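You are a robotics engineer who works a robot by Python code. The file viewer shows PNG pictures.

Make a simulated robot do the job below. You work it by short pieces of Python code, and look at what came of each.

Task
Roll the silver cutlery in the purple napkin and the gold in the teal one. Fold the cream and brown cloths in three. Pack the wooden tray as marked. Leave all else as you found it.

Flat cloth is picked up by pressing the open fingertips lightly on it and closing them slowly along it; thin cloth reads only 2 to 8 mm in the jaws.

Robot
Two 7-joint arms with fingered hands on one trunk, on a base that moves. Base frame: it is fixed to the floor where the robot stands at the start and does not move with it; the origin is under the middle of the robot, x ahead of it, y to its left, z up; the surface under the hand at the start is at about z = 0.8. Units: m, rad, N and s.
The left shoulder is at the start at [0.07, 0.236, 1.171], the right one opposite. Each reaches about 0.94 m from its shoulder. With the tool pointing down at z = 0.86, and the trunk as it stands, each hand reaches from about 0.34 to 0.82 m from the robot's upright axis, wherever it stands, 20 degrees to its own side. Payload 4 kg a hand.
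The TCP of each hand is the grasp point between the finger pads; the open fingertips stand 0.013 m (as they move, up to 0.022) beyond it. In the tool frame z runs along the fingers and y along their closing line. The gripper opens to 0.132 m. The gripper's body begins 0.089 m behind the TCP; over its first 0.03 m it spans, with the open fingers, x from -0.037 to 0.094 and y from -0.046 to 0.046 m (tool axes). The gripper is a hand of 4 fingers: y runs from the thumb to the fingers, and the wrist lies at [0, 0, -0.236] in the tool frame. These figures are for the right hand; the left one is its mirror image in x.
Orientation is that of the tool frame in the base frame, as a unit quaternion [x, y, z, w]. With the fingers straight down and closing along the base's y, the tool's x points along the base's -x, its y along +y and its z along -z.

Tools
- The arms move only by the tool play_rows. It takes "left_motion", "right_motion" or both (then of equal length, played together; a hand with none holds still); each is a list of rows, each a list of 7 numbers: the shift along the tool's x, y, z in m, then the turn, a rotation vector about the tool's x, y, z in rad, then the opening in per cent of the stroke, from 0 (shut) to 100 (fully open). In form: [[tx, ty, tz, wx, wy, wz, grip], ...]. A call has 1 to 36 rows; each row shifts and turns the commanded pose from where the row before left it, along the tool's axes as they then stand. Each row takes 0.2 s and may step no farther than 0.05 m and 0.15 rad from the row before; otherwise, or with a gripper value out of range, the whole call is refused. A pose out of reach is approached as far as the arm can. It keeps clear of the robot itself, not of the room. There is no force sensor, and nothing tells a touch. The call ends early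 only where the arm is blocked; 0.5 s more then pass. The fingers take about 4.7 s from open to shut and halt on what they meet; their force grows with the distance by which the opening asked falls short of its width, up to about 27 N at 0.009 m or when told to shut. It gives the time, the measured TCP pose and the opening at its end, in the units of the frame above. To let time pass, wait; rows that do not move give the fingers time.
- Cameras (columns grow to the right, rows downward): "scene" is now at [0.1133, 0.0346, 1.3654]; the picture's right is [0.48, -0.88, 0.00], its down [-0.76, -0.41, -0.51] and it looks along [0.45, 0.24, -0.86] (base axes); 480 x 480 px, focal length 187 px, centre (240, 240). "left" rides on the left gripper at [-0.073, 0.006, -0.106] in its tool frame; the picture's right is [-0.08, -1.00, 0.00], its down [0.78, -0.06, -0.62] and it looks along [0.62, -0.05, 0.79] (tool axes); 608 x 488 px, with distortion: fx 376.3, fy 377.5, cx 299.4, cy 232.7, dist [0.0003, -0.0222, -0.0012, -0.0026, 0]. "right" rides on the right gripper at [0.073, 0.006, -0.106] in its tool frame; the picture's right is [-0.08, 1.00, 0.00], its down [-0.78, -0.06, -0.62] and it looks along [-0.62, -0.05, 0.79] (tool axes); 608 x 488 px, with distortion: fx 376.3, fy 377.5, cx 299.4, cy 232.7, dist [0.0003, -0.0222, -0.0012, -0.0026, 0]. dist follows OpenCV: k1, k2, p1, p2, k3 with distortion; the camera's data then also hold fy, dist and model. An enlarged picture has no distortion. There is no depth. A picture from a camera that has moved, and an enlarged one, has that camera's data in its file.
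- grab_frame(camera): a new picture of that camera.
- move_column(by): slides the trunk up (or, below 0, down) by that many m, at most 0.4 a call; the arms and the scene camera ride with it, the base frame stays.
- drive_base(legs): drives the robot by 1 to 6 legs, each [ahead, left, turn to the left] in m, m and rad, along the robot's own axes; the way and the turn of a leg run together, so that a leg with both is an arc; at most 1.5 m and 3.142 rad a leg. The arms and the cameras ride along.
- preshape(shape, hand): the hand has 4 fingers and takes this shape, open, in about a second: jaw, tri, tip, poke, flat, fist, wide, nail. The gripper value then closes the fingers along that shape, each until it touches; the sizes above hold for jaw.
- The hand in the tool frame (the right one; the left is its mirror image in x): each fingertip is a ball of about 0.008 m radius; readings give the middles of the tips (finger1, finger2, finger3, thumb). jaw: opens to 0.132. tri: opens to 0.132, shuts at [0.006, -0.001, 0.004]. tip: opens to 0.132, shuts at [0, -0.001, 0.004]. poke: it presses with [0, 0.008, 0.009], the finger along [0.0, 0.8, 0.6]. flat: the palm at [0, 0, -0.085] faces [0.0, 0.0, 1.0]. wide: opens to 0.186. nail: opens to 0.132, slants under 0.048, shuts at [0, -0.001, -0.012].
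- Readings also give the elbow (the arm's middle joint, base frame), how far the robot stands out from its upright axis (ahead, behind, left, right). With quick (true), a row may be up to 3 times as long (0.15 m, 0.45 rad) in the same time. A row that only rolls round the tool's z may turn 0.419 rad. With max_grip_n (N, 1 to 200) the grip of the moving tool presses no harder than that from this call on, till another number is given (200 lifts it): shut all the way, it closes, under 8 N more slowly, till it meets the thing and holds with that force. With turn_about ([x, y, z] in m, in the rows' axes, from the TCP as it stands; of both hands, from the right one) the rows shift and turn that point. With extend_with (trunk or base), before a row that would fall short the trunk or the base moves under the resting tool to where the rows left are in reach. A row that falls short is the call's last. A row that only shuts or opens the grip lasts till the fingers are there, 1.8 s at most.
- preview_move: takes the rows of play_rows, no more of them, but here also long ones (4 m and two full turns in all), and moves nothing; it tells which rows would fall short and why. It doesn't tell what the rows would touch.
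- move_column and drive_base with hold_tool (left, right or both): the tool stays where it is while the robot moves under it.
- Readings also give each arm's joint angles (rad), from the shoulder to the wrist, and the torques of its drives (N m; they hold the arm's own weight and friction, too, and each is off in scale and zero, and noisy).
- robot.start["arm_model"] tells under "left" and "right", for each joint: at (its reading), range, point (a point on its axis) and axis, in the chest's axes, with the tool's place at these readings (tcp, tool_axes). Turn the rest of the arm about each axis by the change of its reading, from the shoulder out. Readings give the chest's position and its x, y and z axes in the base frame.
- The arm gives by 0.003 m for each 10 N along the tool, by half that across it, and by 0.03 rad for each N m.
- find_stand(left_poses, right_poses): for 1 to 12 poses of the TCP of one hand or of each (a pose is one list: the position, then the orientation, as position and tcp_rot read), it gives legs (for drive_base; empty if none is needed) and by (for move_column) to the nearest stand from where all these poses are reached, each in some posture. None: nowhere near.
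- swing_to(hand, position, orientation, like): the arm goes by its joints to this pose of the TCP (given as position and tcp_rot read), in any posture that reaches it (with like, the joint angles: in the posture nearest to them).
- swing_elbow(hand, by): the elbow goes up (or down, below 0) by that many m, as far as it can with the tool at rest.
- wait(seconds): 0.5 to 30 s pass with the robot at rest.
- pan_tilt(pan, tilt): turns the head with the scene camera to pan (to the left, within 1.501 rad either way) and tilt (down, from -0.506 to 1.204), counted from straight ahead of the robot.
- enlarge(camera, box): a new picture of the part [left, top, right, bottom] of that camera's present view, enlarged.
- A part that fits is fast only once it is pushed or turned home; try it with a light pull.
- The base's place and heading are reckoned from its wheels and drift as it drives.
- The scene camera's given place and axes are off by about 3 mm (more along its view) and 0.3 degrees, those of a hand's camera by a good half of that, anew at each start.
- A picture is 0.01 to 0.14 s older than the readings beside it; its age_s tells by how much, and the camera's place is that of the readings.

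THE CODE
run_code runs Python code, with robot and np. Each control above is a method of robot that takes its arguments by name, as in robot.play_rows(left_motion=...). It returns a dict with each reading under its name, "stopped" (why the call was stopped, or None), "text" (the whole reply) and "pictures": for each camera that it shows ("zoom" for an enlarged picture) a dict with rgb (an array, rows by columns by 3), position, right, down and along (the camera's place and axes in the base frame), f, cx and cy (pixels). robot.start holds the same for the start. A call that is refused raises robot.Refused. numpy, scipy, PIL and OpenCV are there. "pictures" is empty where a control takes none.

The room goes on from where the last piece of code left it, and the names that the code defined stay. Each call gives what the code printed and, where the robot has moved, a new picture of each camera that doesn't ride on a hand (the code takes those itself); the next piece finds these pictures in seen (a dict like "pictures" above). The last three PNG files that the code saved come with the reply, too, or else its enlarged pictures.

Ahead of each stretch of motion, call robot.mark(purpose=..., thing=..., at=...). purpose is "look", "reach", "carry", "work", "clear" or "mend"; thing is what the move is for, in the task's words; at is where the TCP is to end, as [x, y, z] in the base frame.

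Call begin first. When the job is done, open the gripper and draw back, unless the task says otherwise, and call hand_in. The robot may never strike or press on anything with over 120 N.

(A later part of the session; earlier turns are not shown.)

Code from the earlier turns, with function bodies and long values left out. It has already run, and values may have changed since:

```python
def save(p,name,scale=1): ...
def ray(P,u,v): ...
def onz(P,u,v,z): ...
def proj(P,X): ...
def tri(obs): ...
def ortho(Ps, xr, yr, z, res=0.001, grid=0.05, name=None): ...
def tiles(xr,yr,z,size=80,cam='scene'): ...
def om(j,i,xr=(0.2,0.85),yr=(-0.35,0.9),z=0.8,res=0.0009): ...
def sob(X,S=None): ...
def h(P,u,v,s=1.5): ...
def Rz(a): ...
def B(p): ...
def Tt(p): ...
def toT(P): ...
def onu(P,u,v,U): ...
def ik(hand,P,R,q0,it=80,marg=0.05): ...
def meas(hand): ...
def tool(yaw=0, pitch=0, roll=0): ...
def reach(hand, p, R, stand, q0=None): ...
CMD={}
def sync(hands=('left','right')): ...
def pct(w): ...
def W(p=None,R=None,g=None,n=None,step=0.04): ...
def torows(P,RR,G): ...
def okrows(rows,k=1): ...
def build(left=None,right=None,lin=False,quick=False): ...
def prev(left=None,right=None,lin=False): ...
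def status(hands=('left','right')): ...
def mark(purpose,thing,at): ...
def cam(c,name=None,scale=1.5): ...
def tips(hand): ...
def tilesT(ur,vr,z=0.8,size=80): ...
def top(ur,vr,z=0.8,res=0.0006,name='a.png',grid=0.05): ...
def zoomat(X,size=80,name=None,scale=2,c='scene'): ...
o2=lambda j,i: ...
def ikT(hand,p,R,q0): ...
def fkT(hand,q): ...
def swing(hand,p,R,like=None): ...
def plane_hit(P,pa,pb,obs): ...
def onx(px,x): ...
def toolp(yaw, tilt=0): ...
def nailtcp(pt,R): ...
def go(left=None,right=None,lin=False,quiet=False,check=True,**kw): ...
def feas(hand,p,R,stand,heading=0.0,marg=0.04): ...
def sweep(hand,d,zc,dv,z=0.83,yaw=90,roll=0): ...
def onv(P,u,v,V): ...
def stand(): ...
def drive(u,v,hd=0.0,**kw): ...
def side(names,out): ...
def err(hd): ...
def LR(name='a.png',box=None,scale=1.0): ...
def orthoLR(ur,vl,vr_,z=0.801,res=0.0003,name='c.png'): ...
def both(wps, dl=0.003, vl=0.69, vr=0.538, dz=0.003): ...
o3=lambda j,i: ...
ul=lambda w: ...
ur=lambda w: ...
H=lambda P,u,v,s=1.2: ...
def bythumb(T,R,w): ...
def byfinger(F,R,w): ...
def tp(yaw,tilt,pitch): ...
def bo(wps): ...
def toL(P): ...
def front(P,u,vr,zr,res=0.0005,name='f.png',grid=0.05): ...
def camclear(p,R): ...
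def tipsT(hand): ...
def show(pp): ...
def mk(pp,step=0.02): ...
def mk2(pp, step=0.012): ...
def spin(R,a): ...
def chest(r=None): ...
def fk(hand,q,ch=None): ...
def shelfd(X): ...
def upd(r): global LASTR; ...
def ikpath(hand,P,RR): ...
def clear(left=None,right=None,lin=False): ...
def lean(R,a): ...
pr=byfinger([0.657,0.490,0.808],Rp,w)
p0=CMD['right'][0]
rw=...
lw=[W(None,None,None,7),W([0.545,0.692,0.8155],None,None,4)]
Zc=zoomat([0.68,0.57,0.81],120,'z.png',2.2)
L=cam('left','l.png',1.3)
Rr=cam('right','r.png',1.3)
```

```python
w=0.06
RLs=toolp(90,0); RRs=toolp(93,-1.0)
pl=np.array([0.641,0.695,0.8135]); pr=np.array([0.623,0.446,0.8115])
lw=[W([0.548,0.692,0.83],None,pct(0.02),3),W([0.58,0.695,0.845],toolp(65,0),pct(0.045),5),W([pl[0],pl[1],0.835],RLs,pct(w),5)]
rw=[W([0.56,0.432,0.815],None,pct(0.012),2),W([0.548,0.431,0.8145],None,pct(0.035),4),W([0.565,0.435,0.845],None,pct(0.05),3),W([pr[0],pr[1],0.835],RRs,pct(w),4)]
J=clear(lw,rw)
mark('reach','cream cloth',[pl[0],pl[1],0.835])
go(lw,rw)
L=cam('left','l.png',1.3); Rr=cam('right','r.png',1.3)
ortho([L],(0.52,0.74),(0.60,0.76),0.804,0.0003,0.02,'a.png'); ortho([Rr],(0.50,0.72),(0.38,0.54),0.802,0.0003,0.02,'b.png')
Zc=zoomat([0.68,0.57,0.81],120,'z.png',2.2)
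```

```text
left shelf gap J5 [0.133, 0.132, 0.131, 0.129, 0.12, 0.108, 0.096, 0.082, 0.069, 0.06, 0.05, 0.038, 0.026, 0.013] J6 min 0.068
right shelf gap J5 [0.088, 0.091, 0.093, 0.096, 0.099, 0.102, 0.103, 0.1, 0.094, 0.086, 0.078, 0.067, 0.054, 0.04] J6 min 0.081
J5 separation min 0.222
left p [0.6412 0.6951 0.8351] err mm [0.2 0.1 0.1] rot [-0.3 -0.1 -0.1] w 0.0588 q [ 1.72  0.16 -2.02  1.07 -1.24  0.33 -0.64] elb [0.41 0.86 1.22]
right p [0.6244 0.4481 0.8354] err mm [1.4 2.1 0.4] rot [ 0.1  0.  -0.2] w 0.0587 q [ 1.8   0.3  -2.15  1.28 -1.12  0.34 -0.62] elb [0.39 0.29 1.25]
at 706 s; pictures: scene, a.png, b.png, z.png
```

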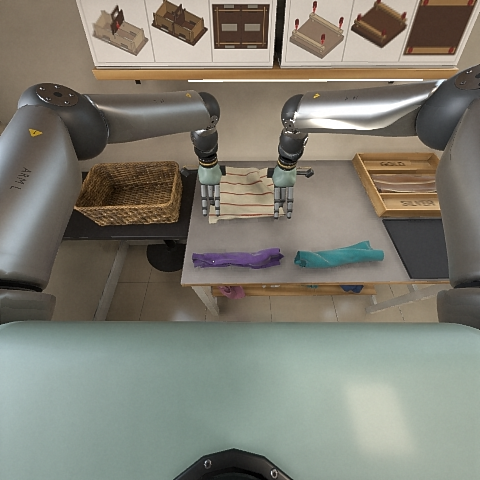

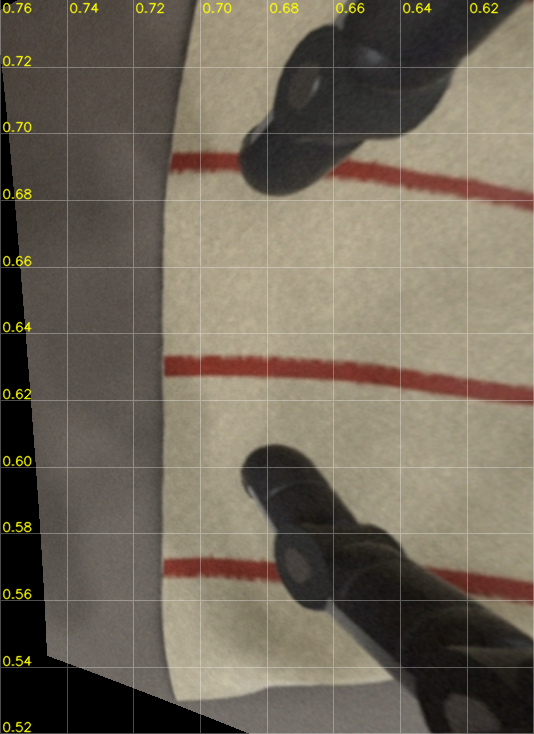

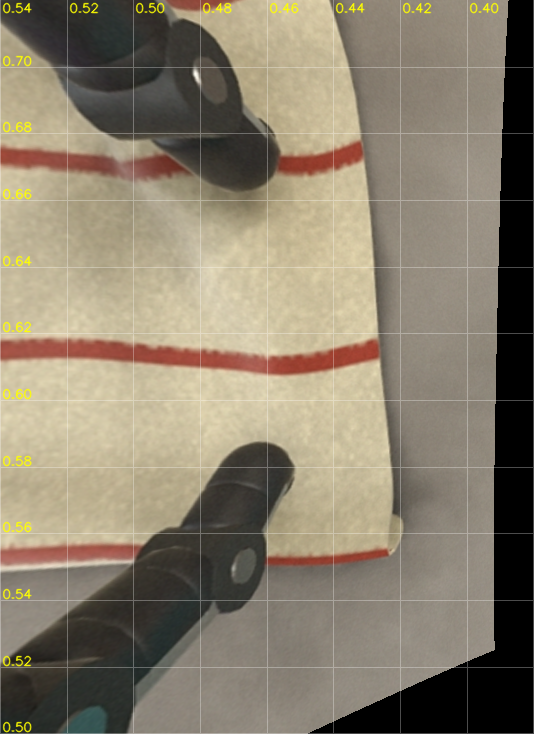

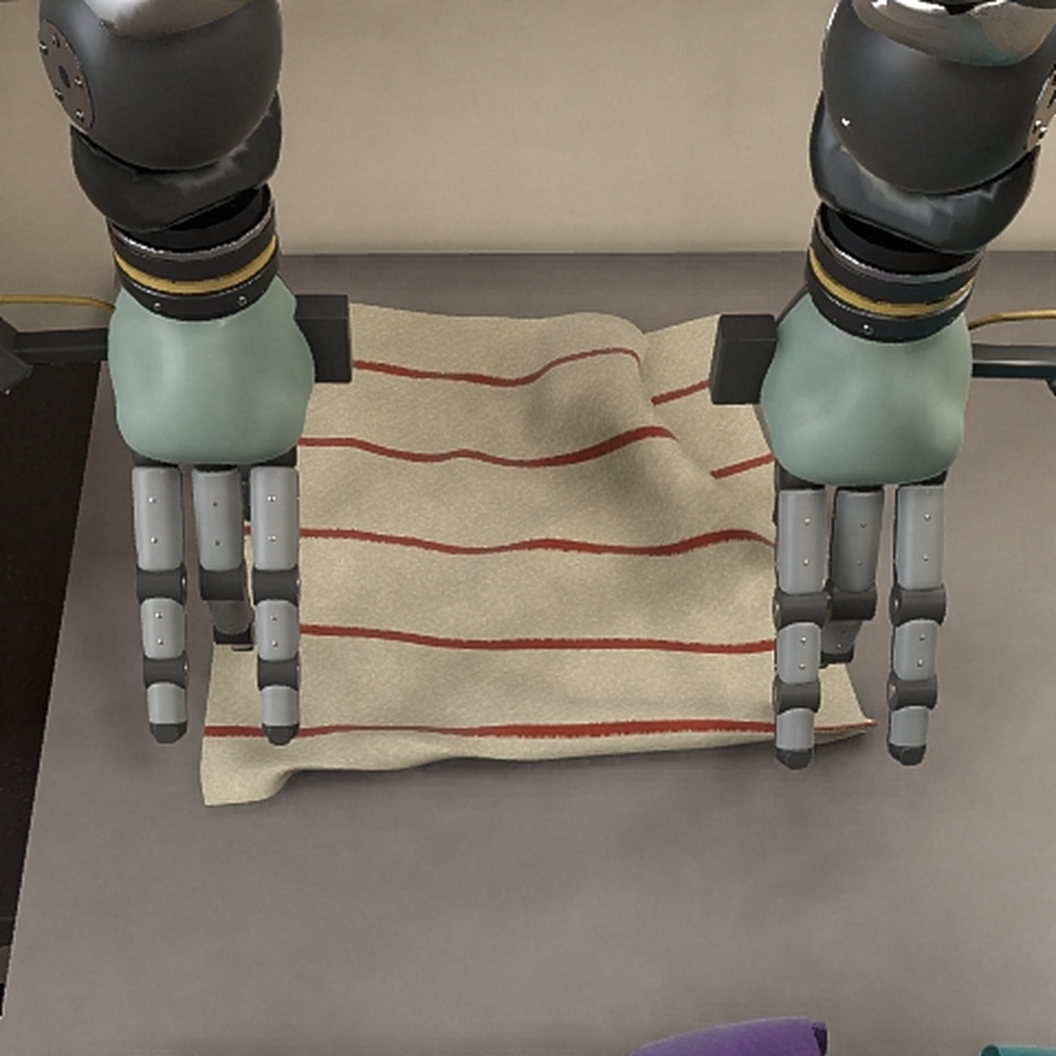

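```python
pl=np.array([0.636,0.696,0.8138]); pr=np.array([0.619,0.441,0.8113])
mark('reach','cream cloth',pl)
go([W([pl[0],pl[1],0.821],RLs,None,2),W(pl,RLs,None,2)],[W([pr[0],pr[1],0.819],RRs,None,2),W(pr,RRs,None,2)])
print(np.round(tips('left'),4)[[1,3]],np.round(tips('right'),4)[[1,3]])
mark('work','cream cloth',pl)
go([W(None,None,pct(0.004),12),W(None,None,0,1)],[W(None,None,pct(0.004),12),W(None,None,0,1)],lin=True)
L=cam('left','l.png',1.3); Rr=cam('right','r.png',1.3)
Zc=zoomat([0.68,0.57,0.81],120,'z.png',2.2)
```

```text
left p [0.6362 0.6962 0.8168] err mm [0.2 0.2 3. ] rot [-0.3 -0.1 -0.1] w 0.0595 q [ 1.68  0.17 -2.03  1.07 -1.22  0.3  -0.63] elb [0.41 0.86 1.21]
right p [0.6203 0.442  0.8136] err mm [1.3 1.  2.3] rot [ 0.1  0.  -0.2] w 0.0589 q [ 1.77  0.3  -2.16  1.28 -1.1   0.31 -0.63] elb [0.4  0.28 1.23]
[[0.5981 0.6958 0.8115]
 [0.6756 0.6962 0.8123]] [[0.5822 0.4407 0.8084]
 [0.6598 0.444  0.8096]]
left p [0.6374 0.6957 0.8157] err mm [ 1.4 -0.3  1.9] rot [-0.3 -0.4 -0.1] w 0.0124 q [ 1.68  0.17 -2.03  1.08 -1.22  0.3  -0.63] elb [0.41 0.86 1.21]
right p [0.6196 0.4422 0.8137] err mm [0.6 1.2 2.4] rot [ 0.1  0.  -0.2] w 0.0091 q [ 1.77  0.31 -2.15  1.29 -1.1   0.31 -0.62] elb [0.4  0.28 1.23]
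at 714 s; pictures: scene, l.png, r.png, z.png
```

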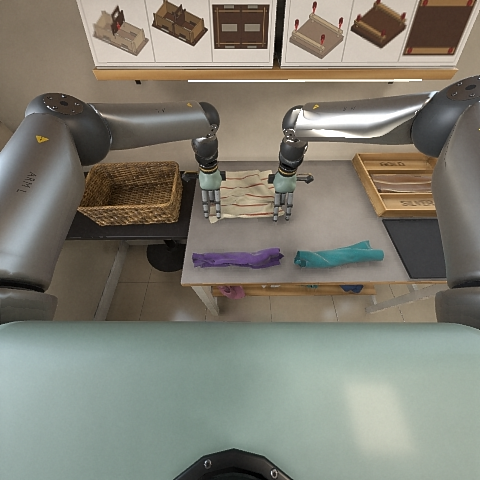

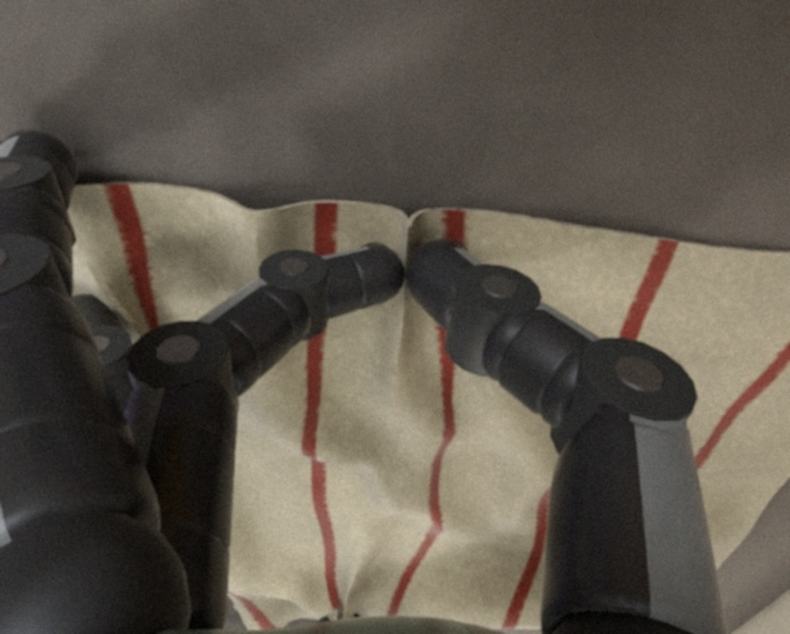

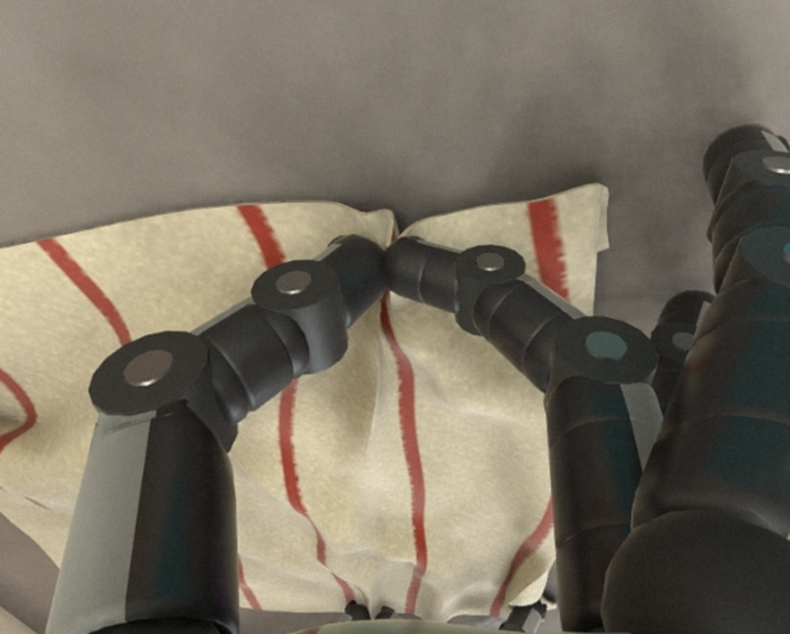

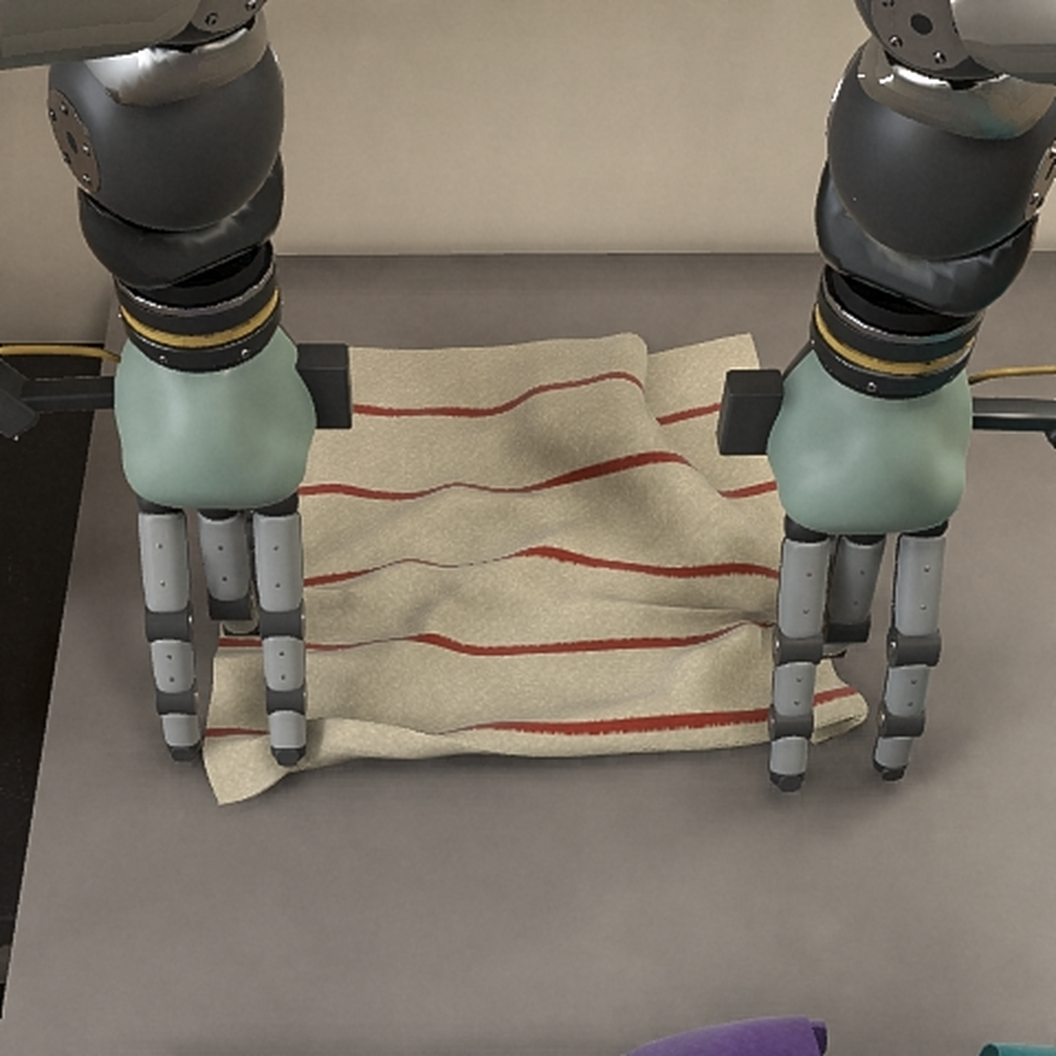

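```python
mark('mend','cream cloth',[0.615,0.696,0.826])
go(left=[W([0.637,0.696,0.818],None,pct(0.02),3),W([0.632,0.696,0.828],None,pct(0.03),2),W([0.617,0.696,0.828],toolp(90,-1.5),pct(0.062),6)])
L=cam('left','l.png',1.5)
ortho([L],(0.52,0.74),(0.60,0.76),0.804,0.0003,0.02,'a.png')
print(np.round(tips('left'),4)[[1,3]])
```

```text
left p [0.6164 0.6965 0.8272] err mm [-0.6  0.5 -0.8] rot [-0.2 -0.4 -0.1] w 0.0611 q [ 1.71  0.25 -1.98  1.25 -1.23  0.22 -0.54] elb [0.41 0.89 1.22]
[[0.5777 0.6965 0.8211]
 [0.6567 0.6957 0.8249]]
at 718 s; pictures: scene, l.png, a.png
```

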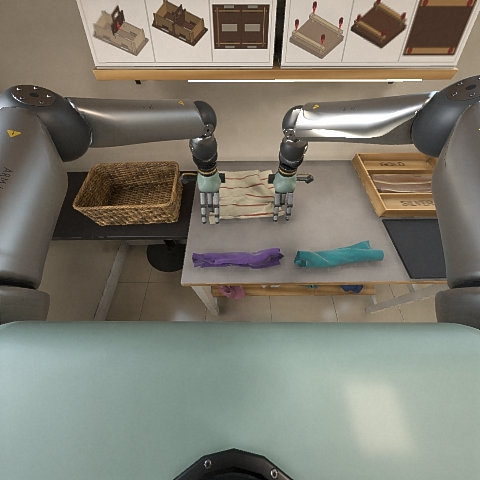

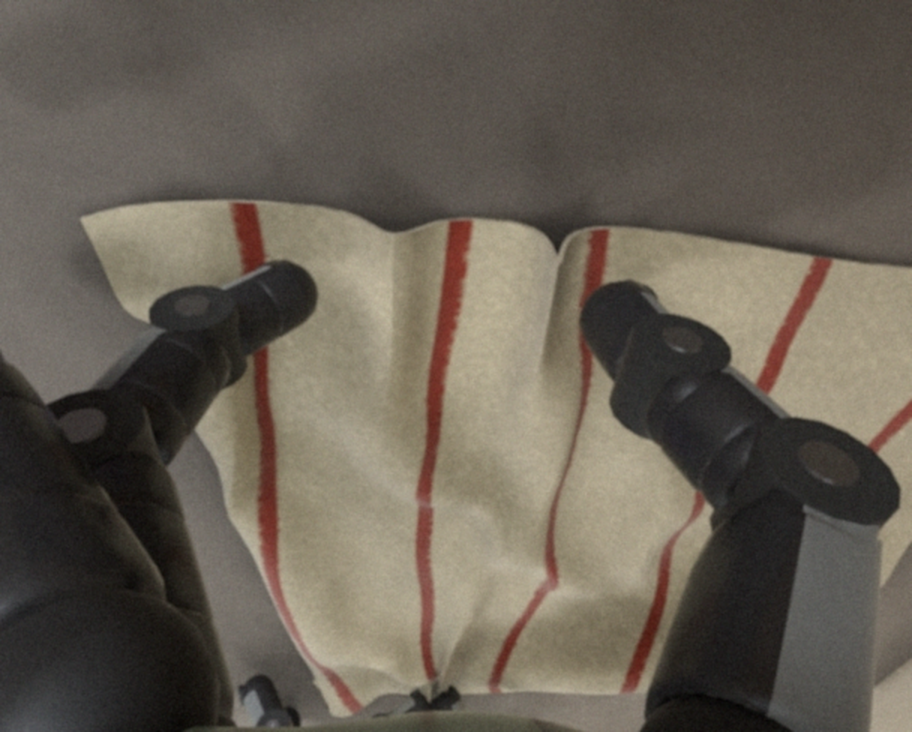

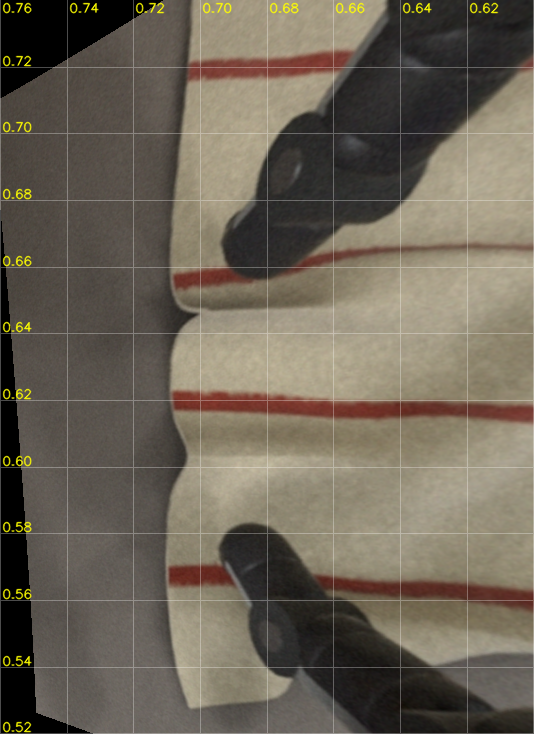

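```python
RL2=toolp(90,-1.0); pl=np.array([0.625,0.695,0.8138])
mark('mend','cream cloth',pl)
go(left=[W([0.625,0.695,0.823],RL2,pct(0.045),4),W(pl,RL2,pct(0.045),3)])
L0=cam('left','a.png',1.3); print(np.round(tips('left'),4)[[1,3]])
go(left=[W(pl+[0.004,0,0],None,pct(0.004),10),W(None,None,0,1)],lin=True)
L=cam('left','l.png',1.5)
Zl=zoomat([0.63,0.70,0.82],160,'b.png',1.5,c='left')
```

```text
left p [0.624  0.6952 0.8165] err mm [-1.   0.2  2.7] rot [-0.3 -0.  -0.1] w 0.0454 q [ 1.69  0.21 -2.    1.17 -1.22  0.24 -0.58] elb [0.41 0.88 1.21]
[[0.5943 0.6947 0.8117]
 [0.6551 0.6948 0.8141]]
left p [0.6287 0.6953 0.8164] err mm [-0.3  0.3  2.6] rot [-0.3 -0.4 -0.1] w 0.0124 q [ 1.68  0.2  -2.    1.15 -1.22  0.25 -0.59] elb [0.41 0.88 1.21]
at 724 s; pictures: scene, a.png, l.png, b.png
```

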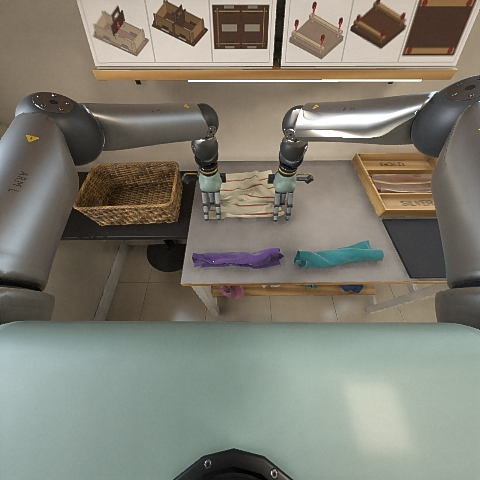

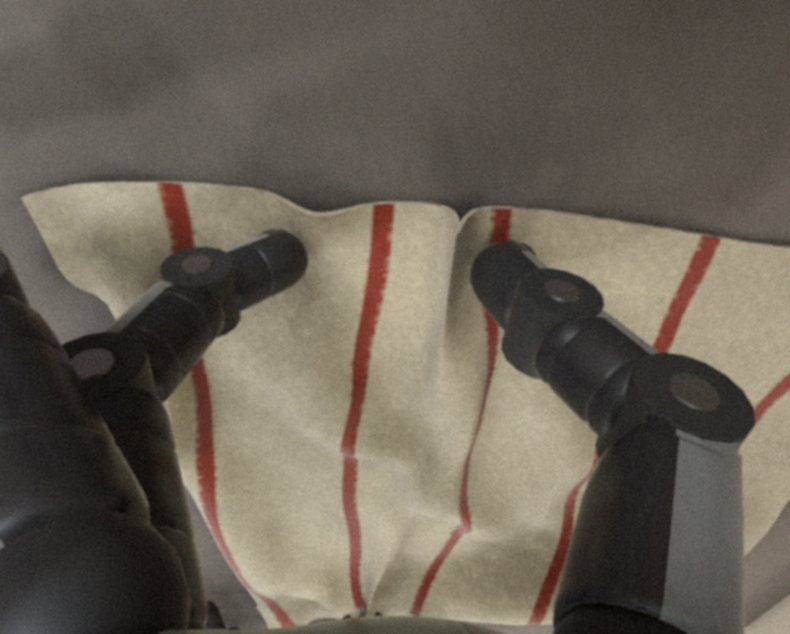

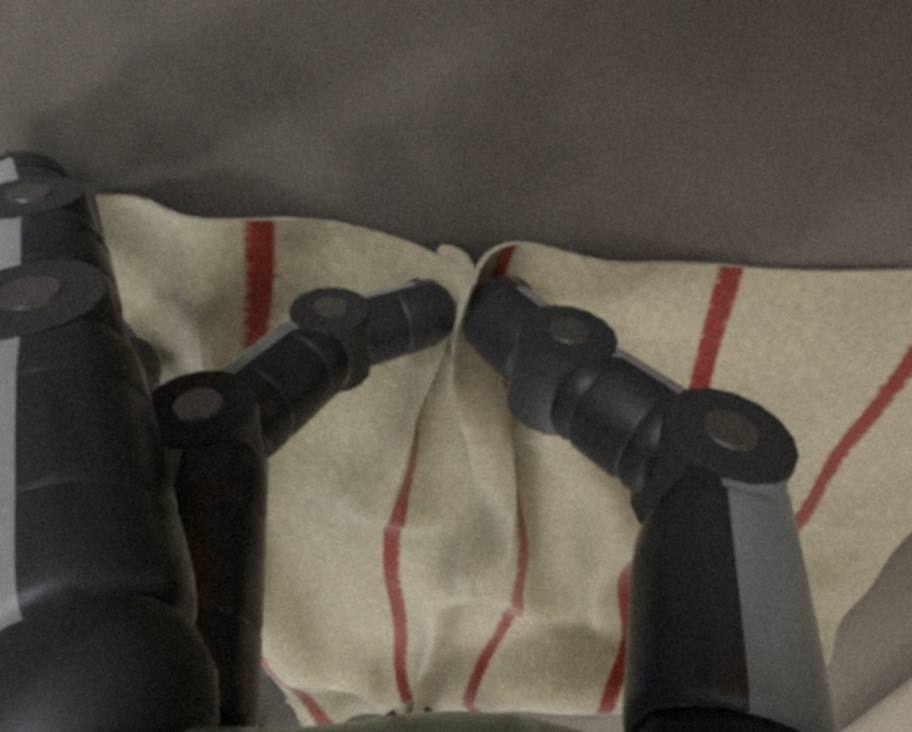

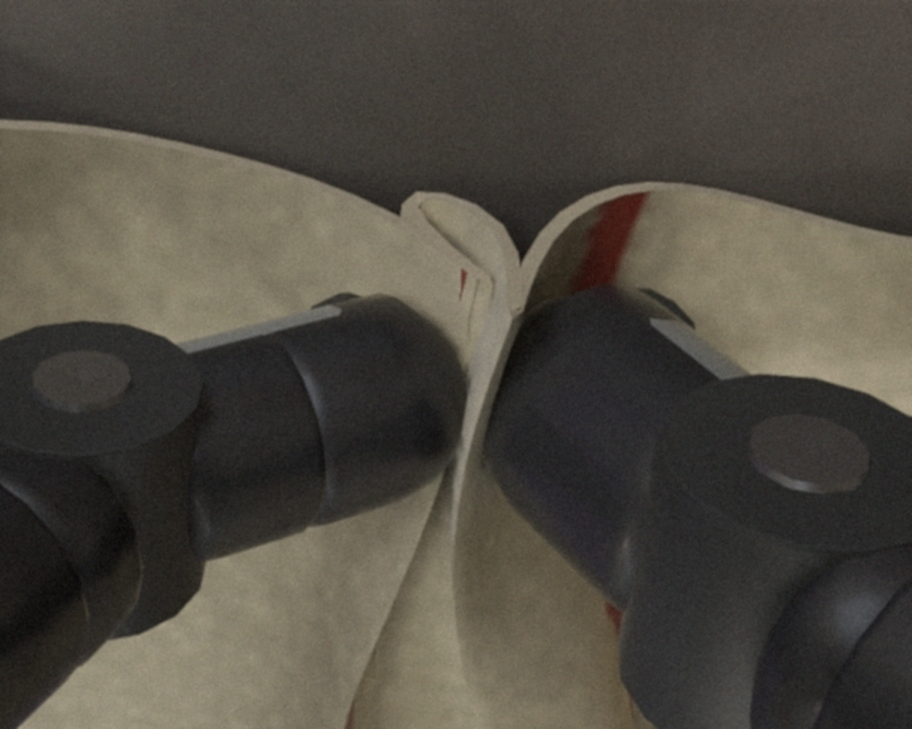

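```python
vL,vR=0.696,0.441
lw=[W([0.612,vL,0.845],tool(90,3),None,3),W([0.565,vL,0.93],tool(90,10),None,5),W([0.54,vL,1.05],tool(90,15),None,6)]
rw=[W([0.605,vR,0.843],tool(91,3),None,3),W([0.56,vR,0.928],tool(90,10),None,5),W([0.535,vR,1.048],tool(90,15),None,6)]
J=clear(lw,rw)
mark('work','cream cloth',[0.54,vL,1.05])
go(lw,rw)
Zc=zoomat([0.54,0.57,0.95],140,'z.png',2.2)
L=cam('left','l.png',1.3); Rr=cam('right','r.png',1.3)
```

```text
left shelf gap J5 [0.035, 0.039, 0.044, 0.052, 0.065, 0.082, 0.099, 0.116, 0.13, 0.142, 0.152, 0.163, 0.173, 0.182, 0.19] J6 min 0.088
right shelf gap J5 [0.049, 0.052, 0.056, 0.062, 0.075, 0.091, 0.108, 0.124, 0.139, 0.15, 0.16, 0.171, 0.181, 0.19, 0.198] J6 min 0.094
J5 separation min 0.23
left p [0.5386 0.6971 1.0492] err mm [-1.4  1.1 -0.8] rot [-0.3 -0.  -0.2] w 0.0107 q [ 2.3   0.42 -2.    1.89 -1.22  0.34 -0.13] elb [0.32 0.95 1.4 ]
right p [0.5357 0.4422 1.0483] err mm [0.7 1.2 0.3] rot [ 0.3  0.3 -0.1] w 0.0 q [ 2.31  0.56 -2.02  1.94 -1.25  0.32 -0.24] elb [0.3  0.2  1.38]
at 729 s; pictures: scene, z.png, l.png, r.png
```

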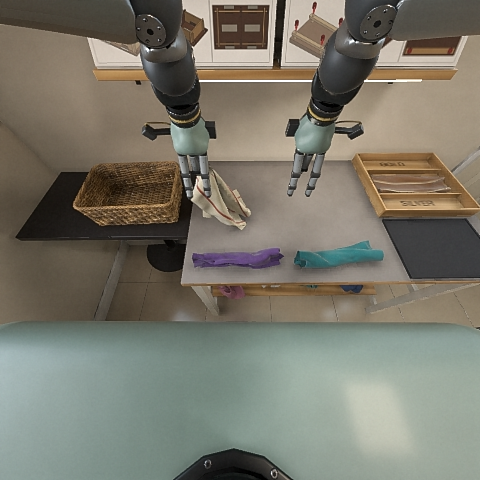

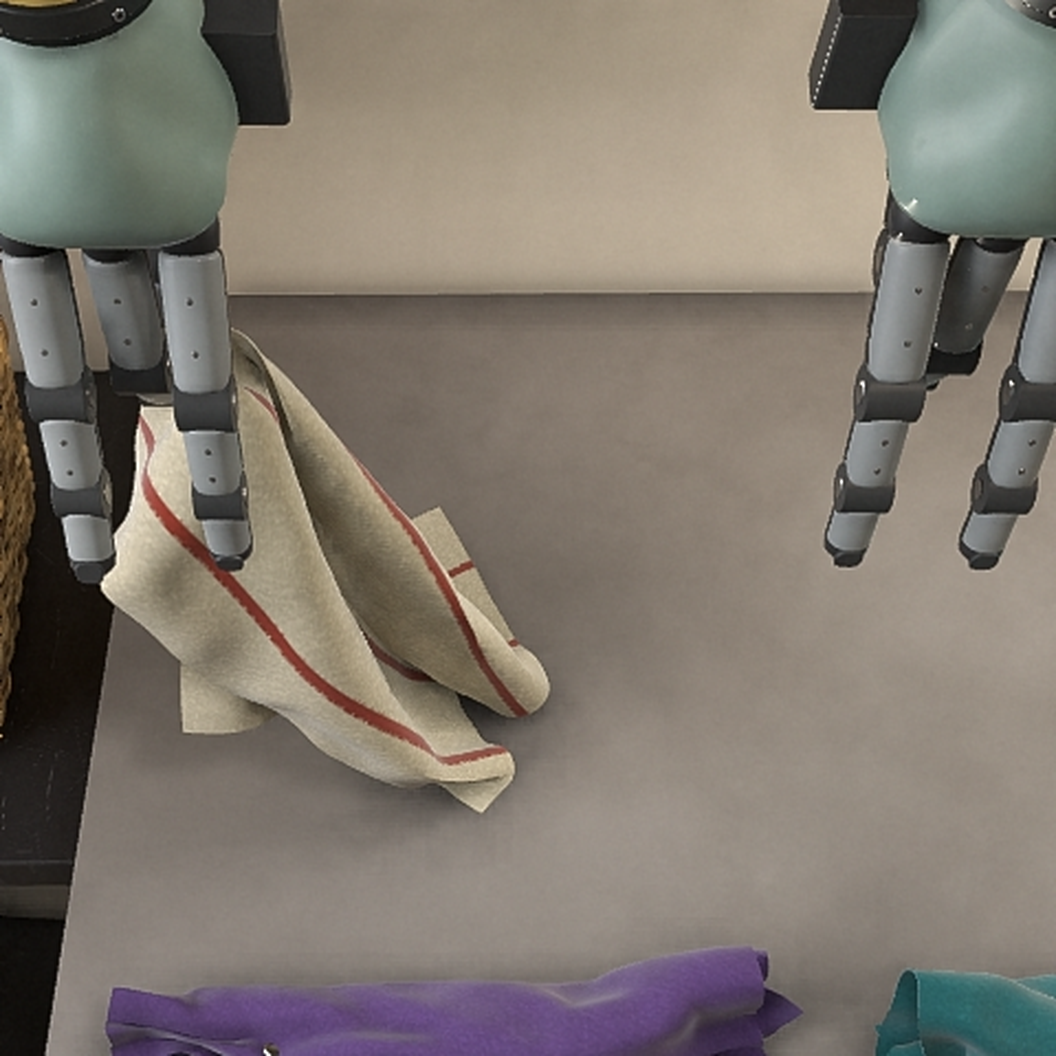

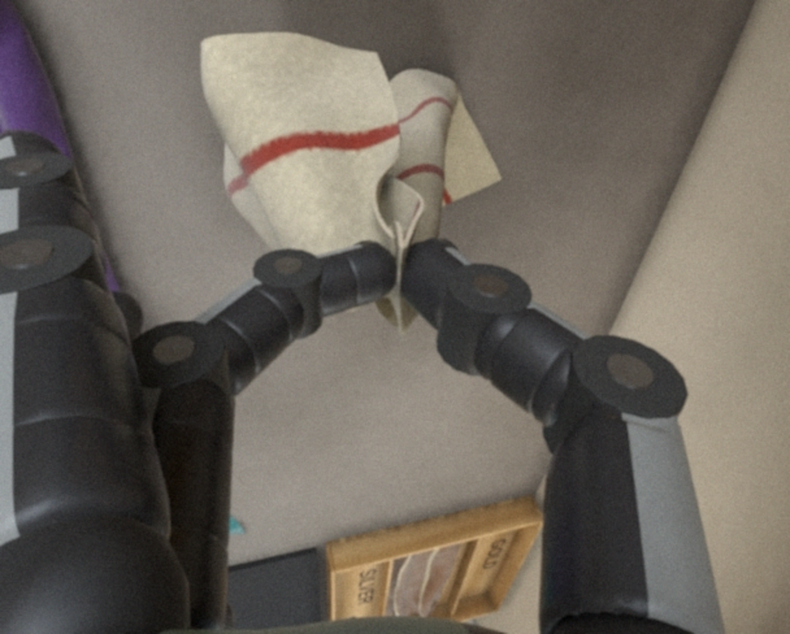

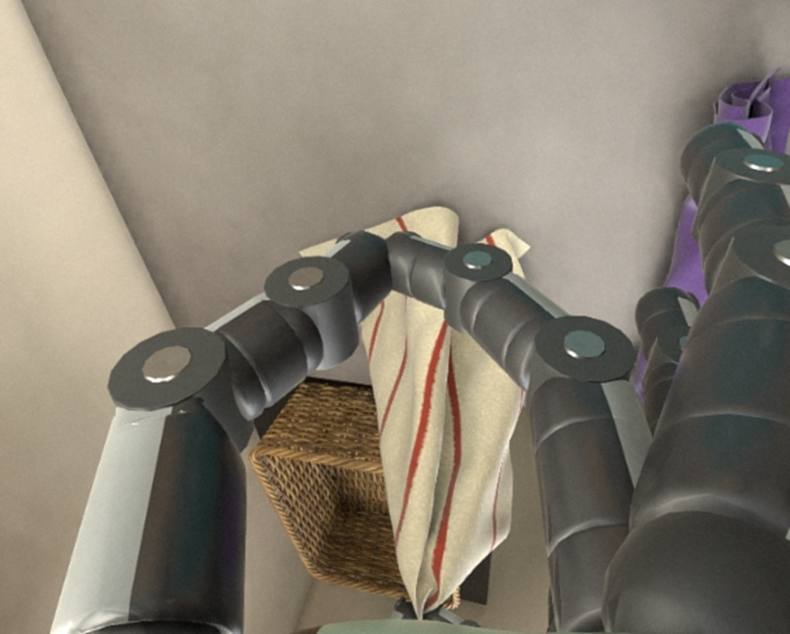

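```python
Zl=zoomat([0.54,0.70,1.03],220,'a.png',1.5,c='left')
Z1=zoomat([0.54,0.69,1.02],50,'b.png',2)
ortho([Zc],(0.44,0.76),(0.46,0.78),0.802,0.0004,0.02,'z.png')
```

```text
at 730 s; pictures: a.png, b.png, z.png
```

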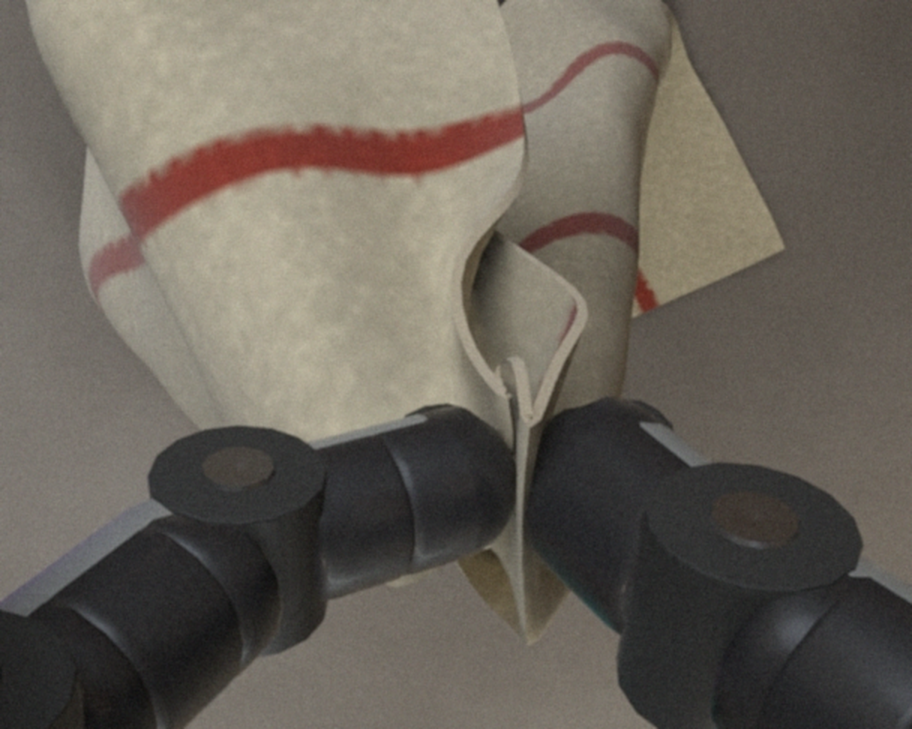

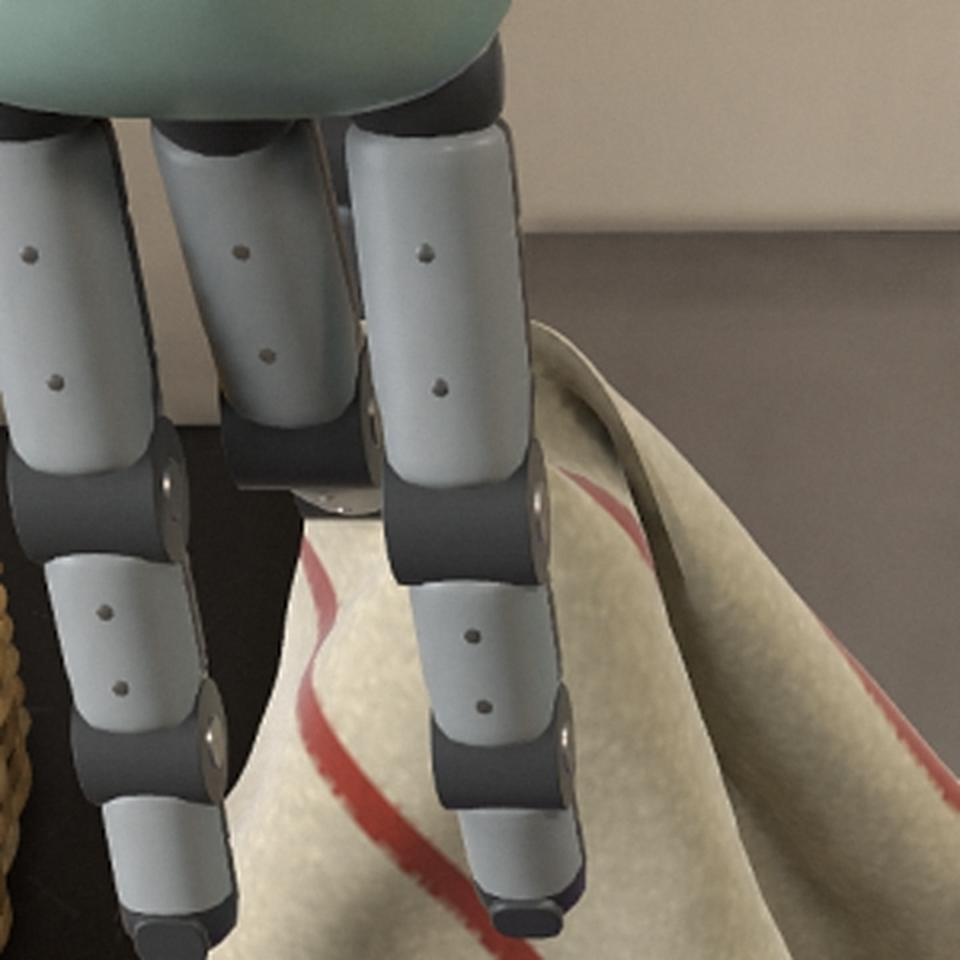

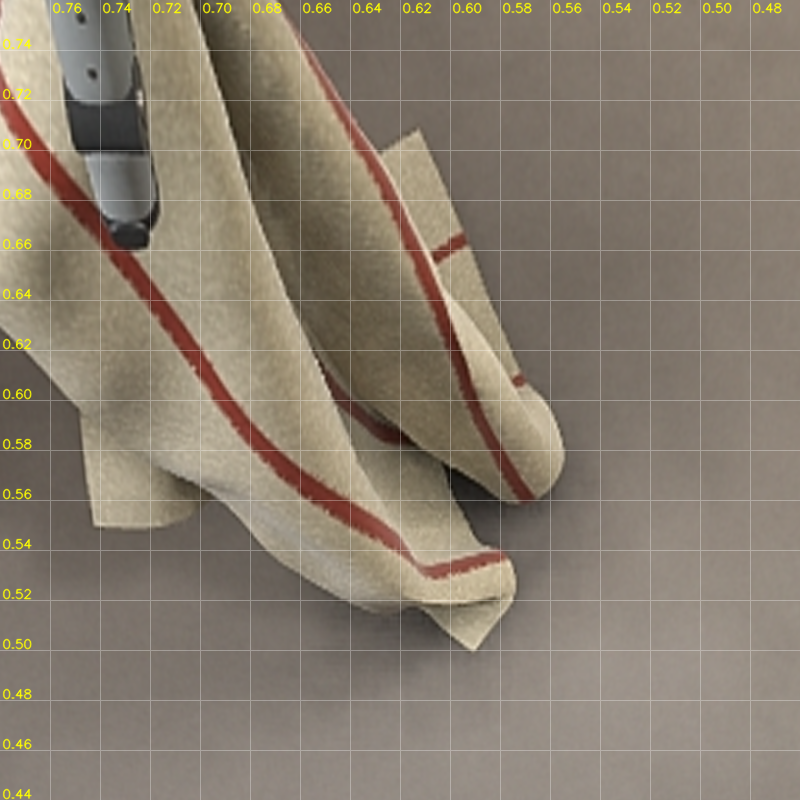

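```python
for x,y in [(300,986),(450,985),(560,988),(640,968),(720,948)]: print(onz(Zc,x/2.2,y/2.2,0.83).round(3),onz(Zc,x/2.2,y/2.2,0.815).round(3))
Rr=cam('right'); 
ZB=zoomat([0.53,0.59,0.81],40,'a.png',2); Zr=zoomat([0.53,0.59,0.81],110,'b.png',1.6,c='right')
```

```text
[0.39  0.671 0.83 ] [0.398 0.673 0.815]
[0.39  0.605 0.83 ] [0.398 0.606 0.815]
[0.389 0.557 0.83 ] [0.396 0.556 0.815]
[0.398 0.522 0.83 ] [0.406 0.52  0.815]
[0.408 0.486 0.83 ] [0.416 0.483 0.815]
at 730 s; pictures: a.png, b.png
```

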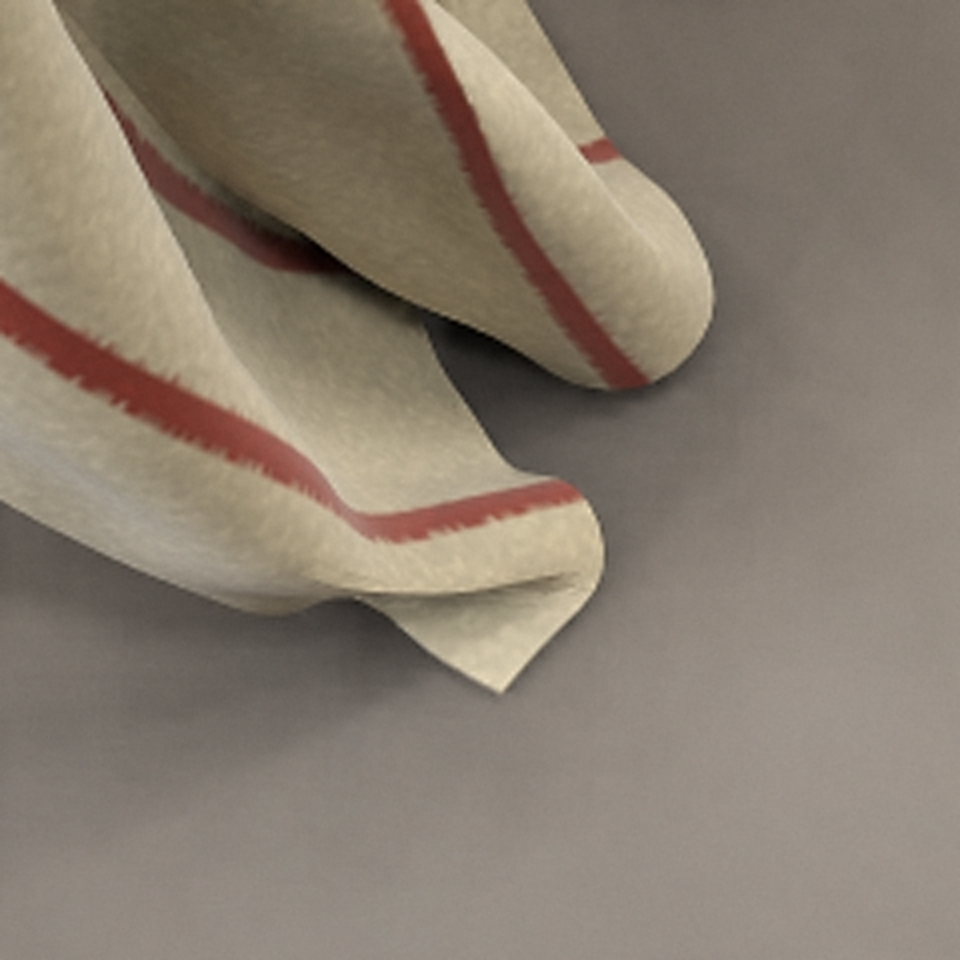

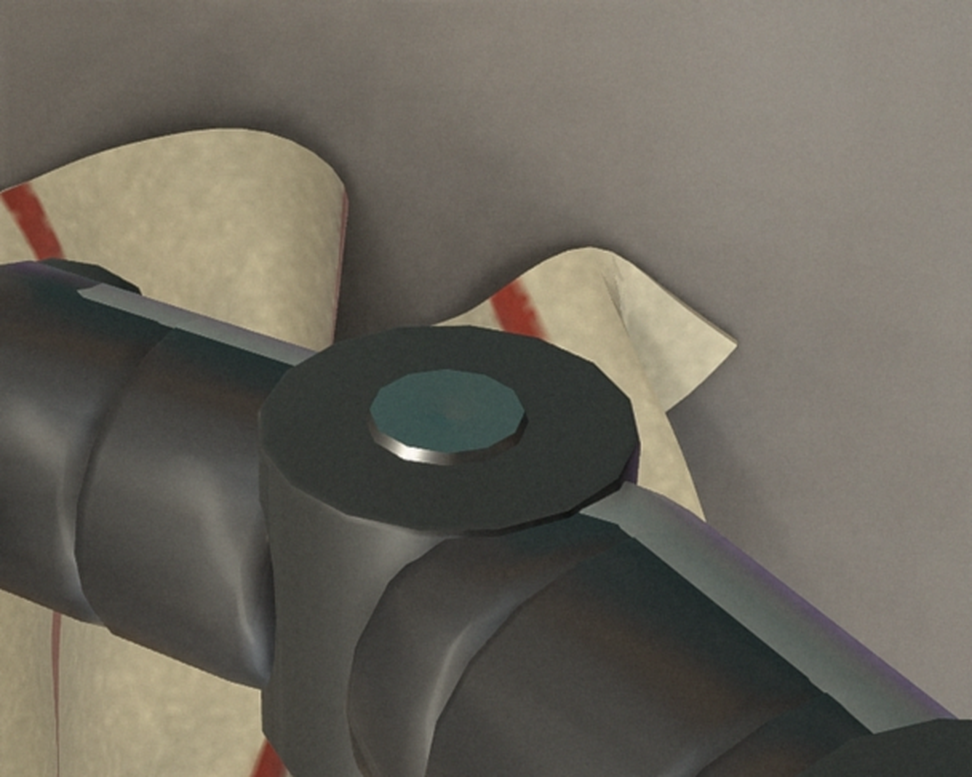

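```python
w=0.034; Rp=tool(97,-3,20); pr=byfinger([0.506,0.596,0.808],Rp,w); print(pr)
rw=[W([0.53,0.50,0.93],tool(93,5,12),pct(0.025),5),W([pr[0],pr[1]-0.02,0.845],Rp,pct(w),4),W([pr[0],pr[1]-0.004,0.822],Rp,pct(w),2),W([pr[0],pr[1],0.8118],Rp,pct(w),2)]
J=clear(None,rw)
mark('mend','cream cloth',[pr[0],pr[1],0.812])
go(right=rw)
Rr=cam('right','a.png',1.3); print(np.round(tips('right'),4))
p0=CMD['right'][0]
go(right=[W(p0+[-0.003,0,0.0005],None,pct(0.004),7),W(None,None,0,1)],lin=True)
Rr=cam('right','r.png',1.6); Zc=zoomat([0.54,0.59,0.85],80,'z.png',2)
```

```text
[0.53104133 0.5975994  0.81251374]
right shelf gap J5 [0.201, 0.192, 0.182, 0.172, 0.162, 0.151, 0.141, 0.13, 0.12, 0.113, 0.114, 0.116, 0.117, 0.118] J6 min 0.138
J5 separation min 0.249
right p [0.5328 0.5988 0.8133] err mm [1.7 1.2 1.5] rot [ 0.1 -0.1 -0.1] w 0.0326 q [ 1.73  0.34 -2.06  1.59 -0.81  0.29 -0.39] elb [0.39 0.27 1.22]
[[0.4349 0.5594 0.8178]
 [0.5073 0.5974 0.8091]
 [0.4332 0.6041 0.8295]
 [0.5585 0.6029 0.8102]]
right p [0.5296 0.5996 0.813 ] err mm [1.6 2.  0.7] rot [-0.   0.2 -0.1] w 0.0085 q [ 1.73  0.34 -2.05  1.59 -0.81  0.29 -0.39] elb [0.39 0.27 1.22]
at 736 s; pictures: scene, a.png, r.png, z.png
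```

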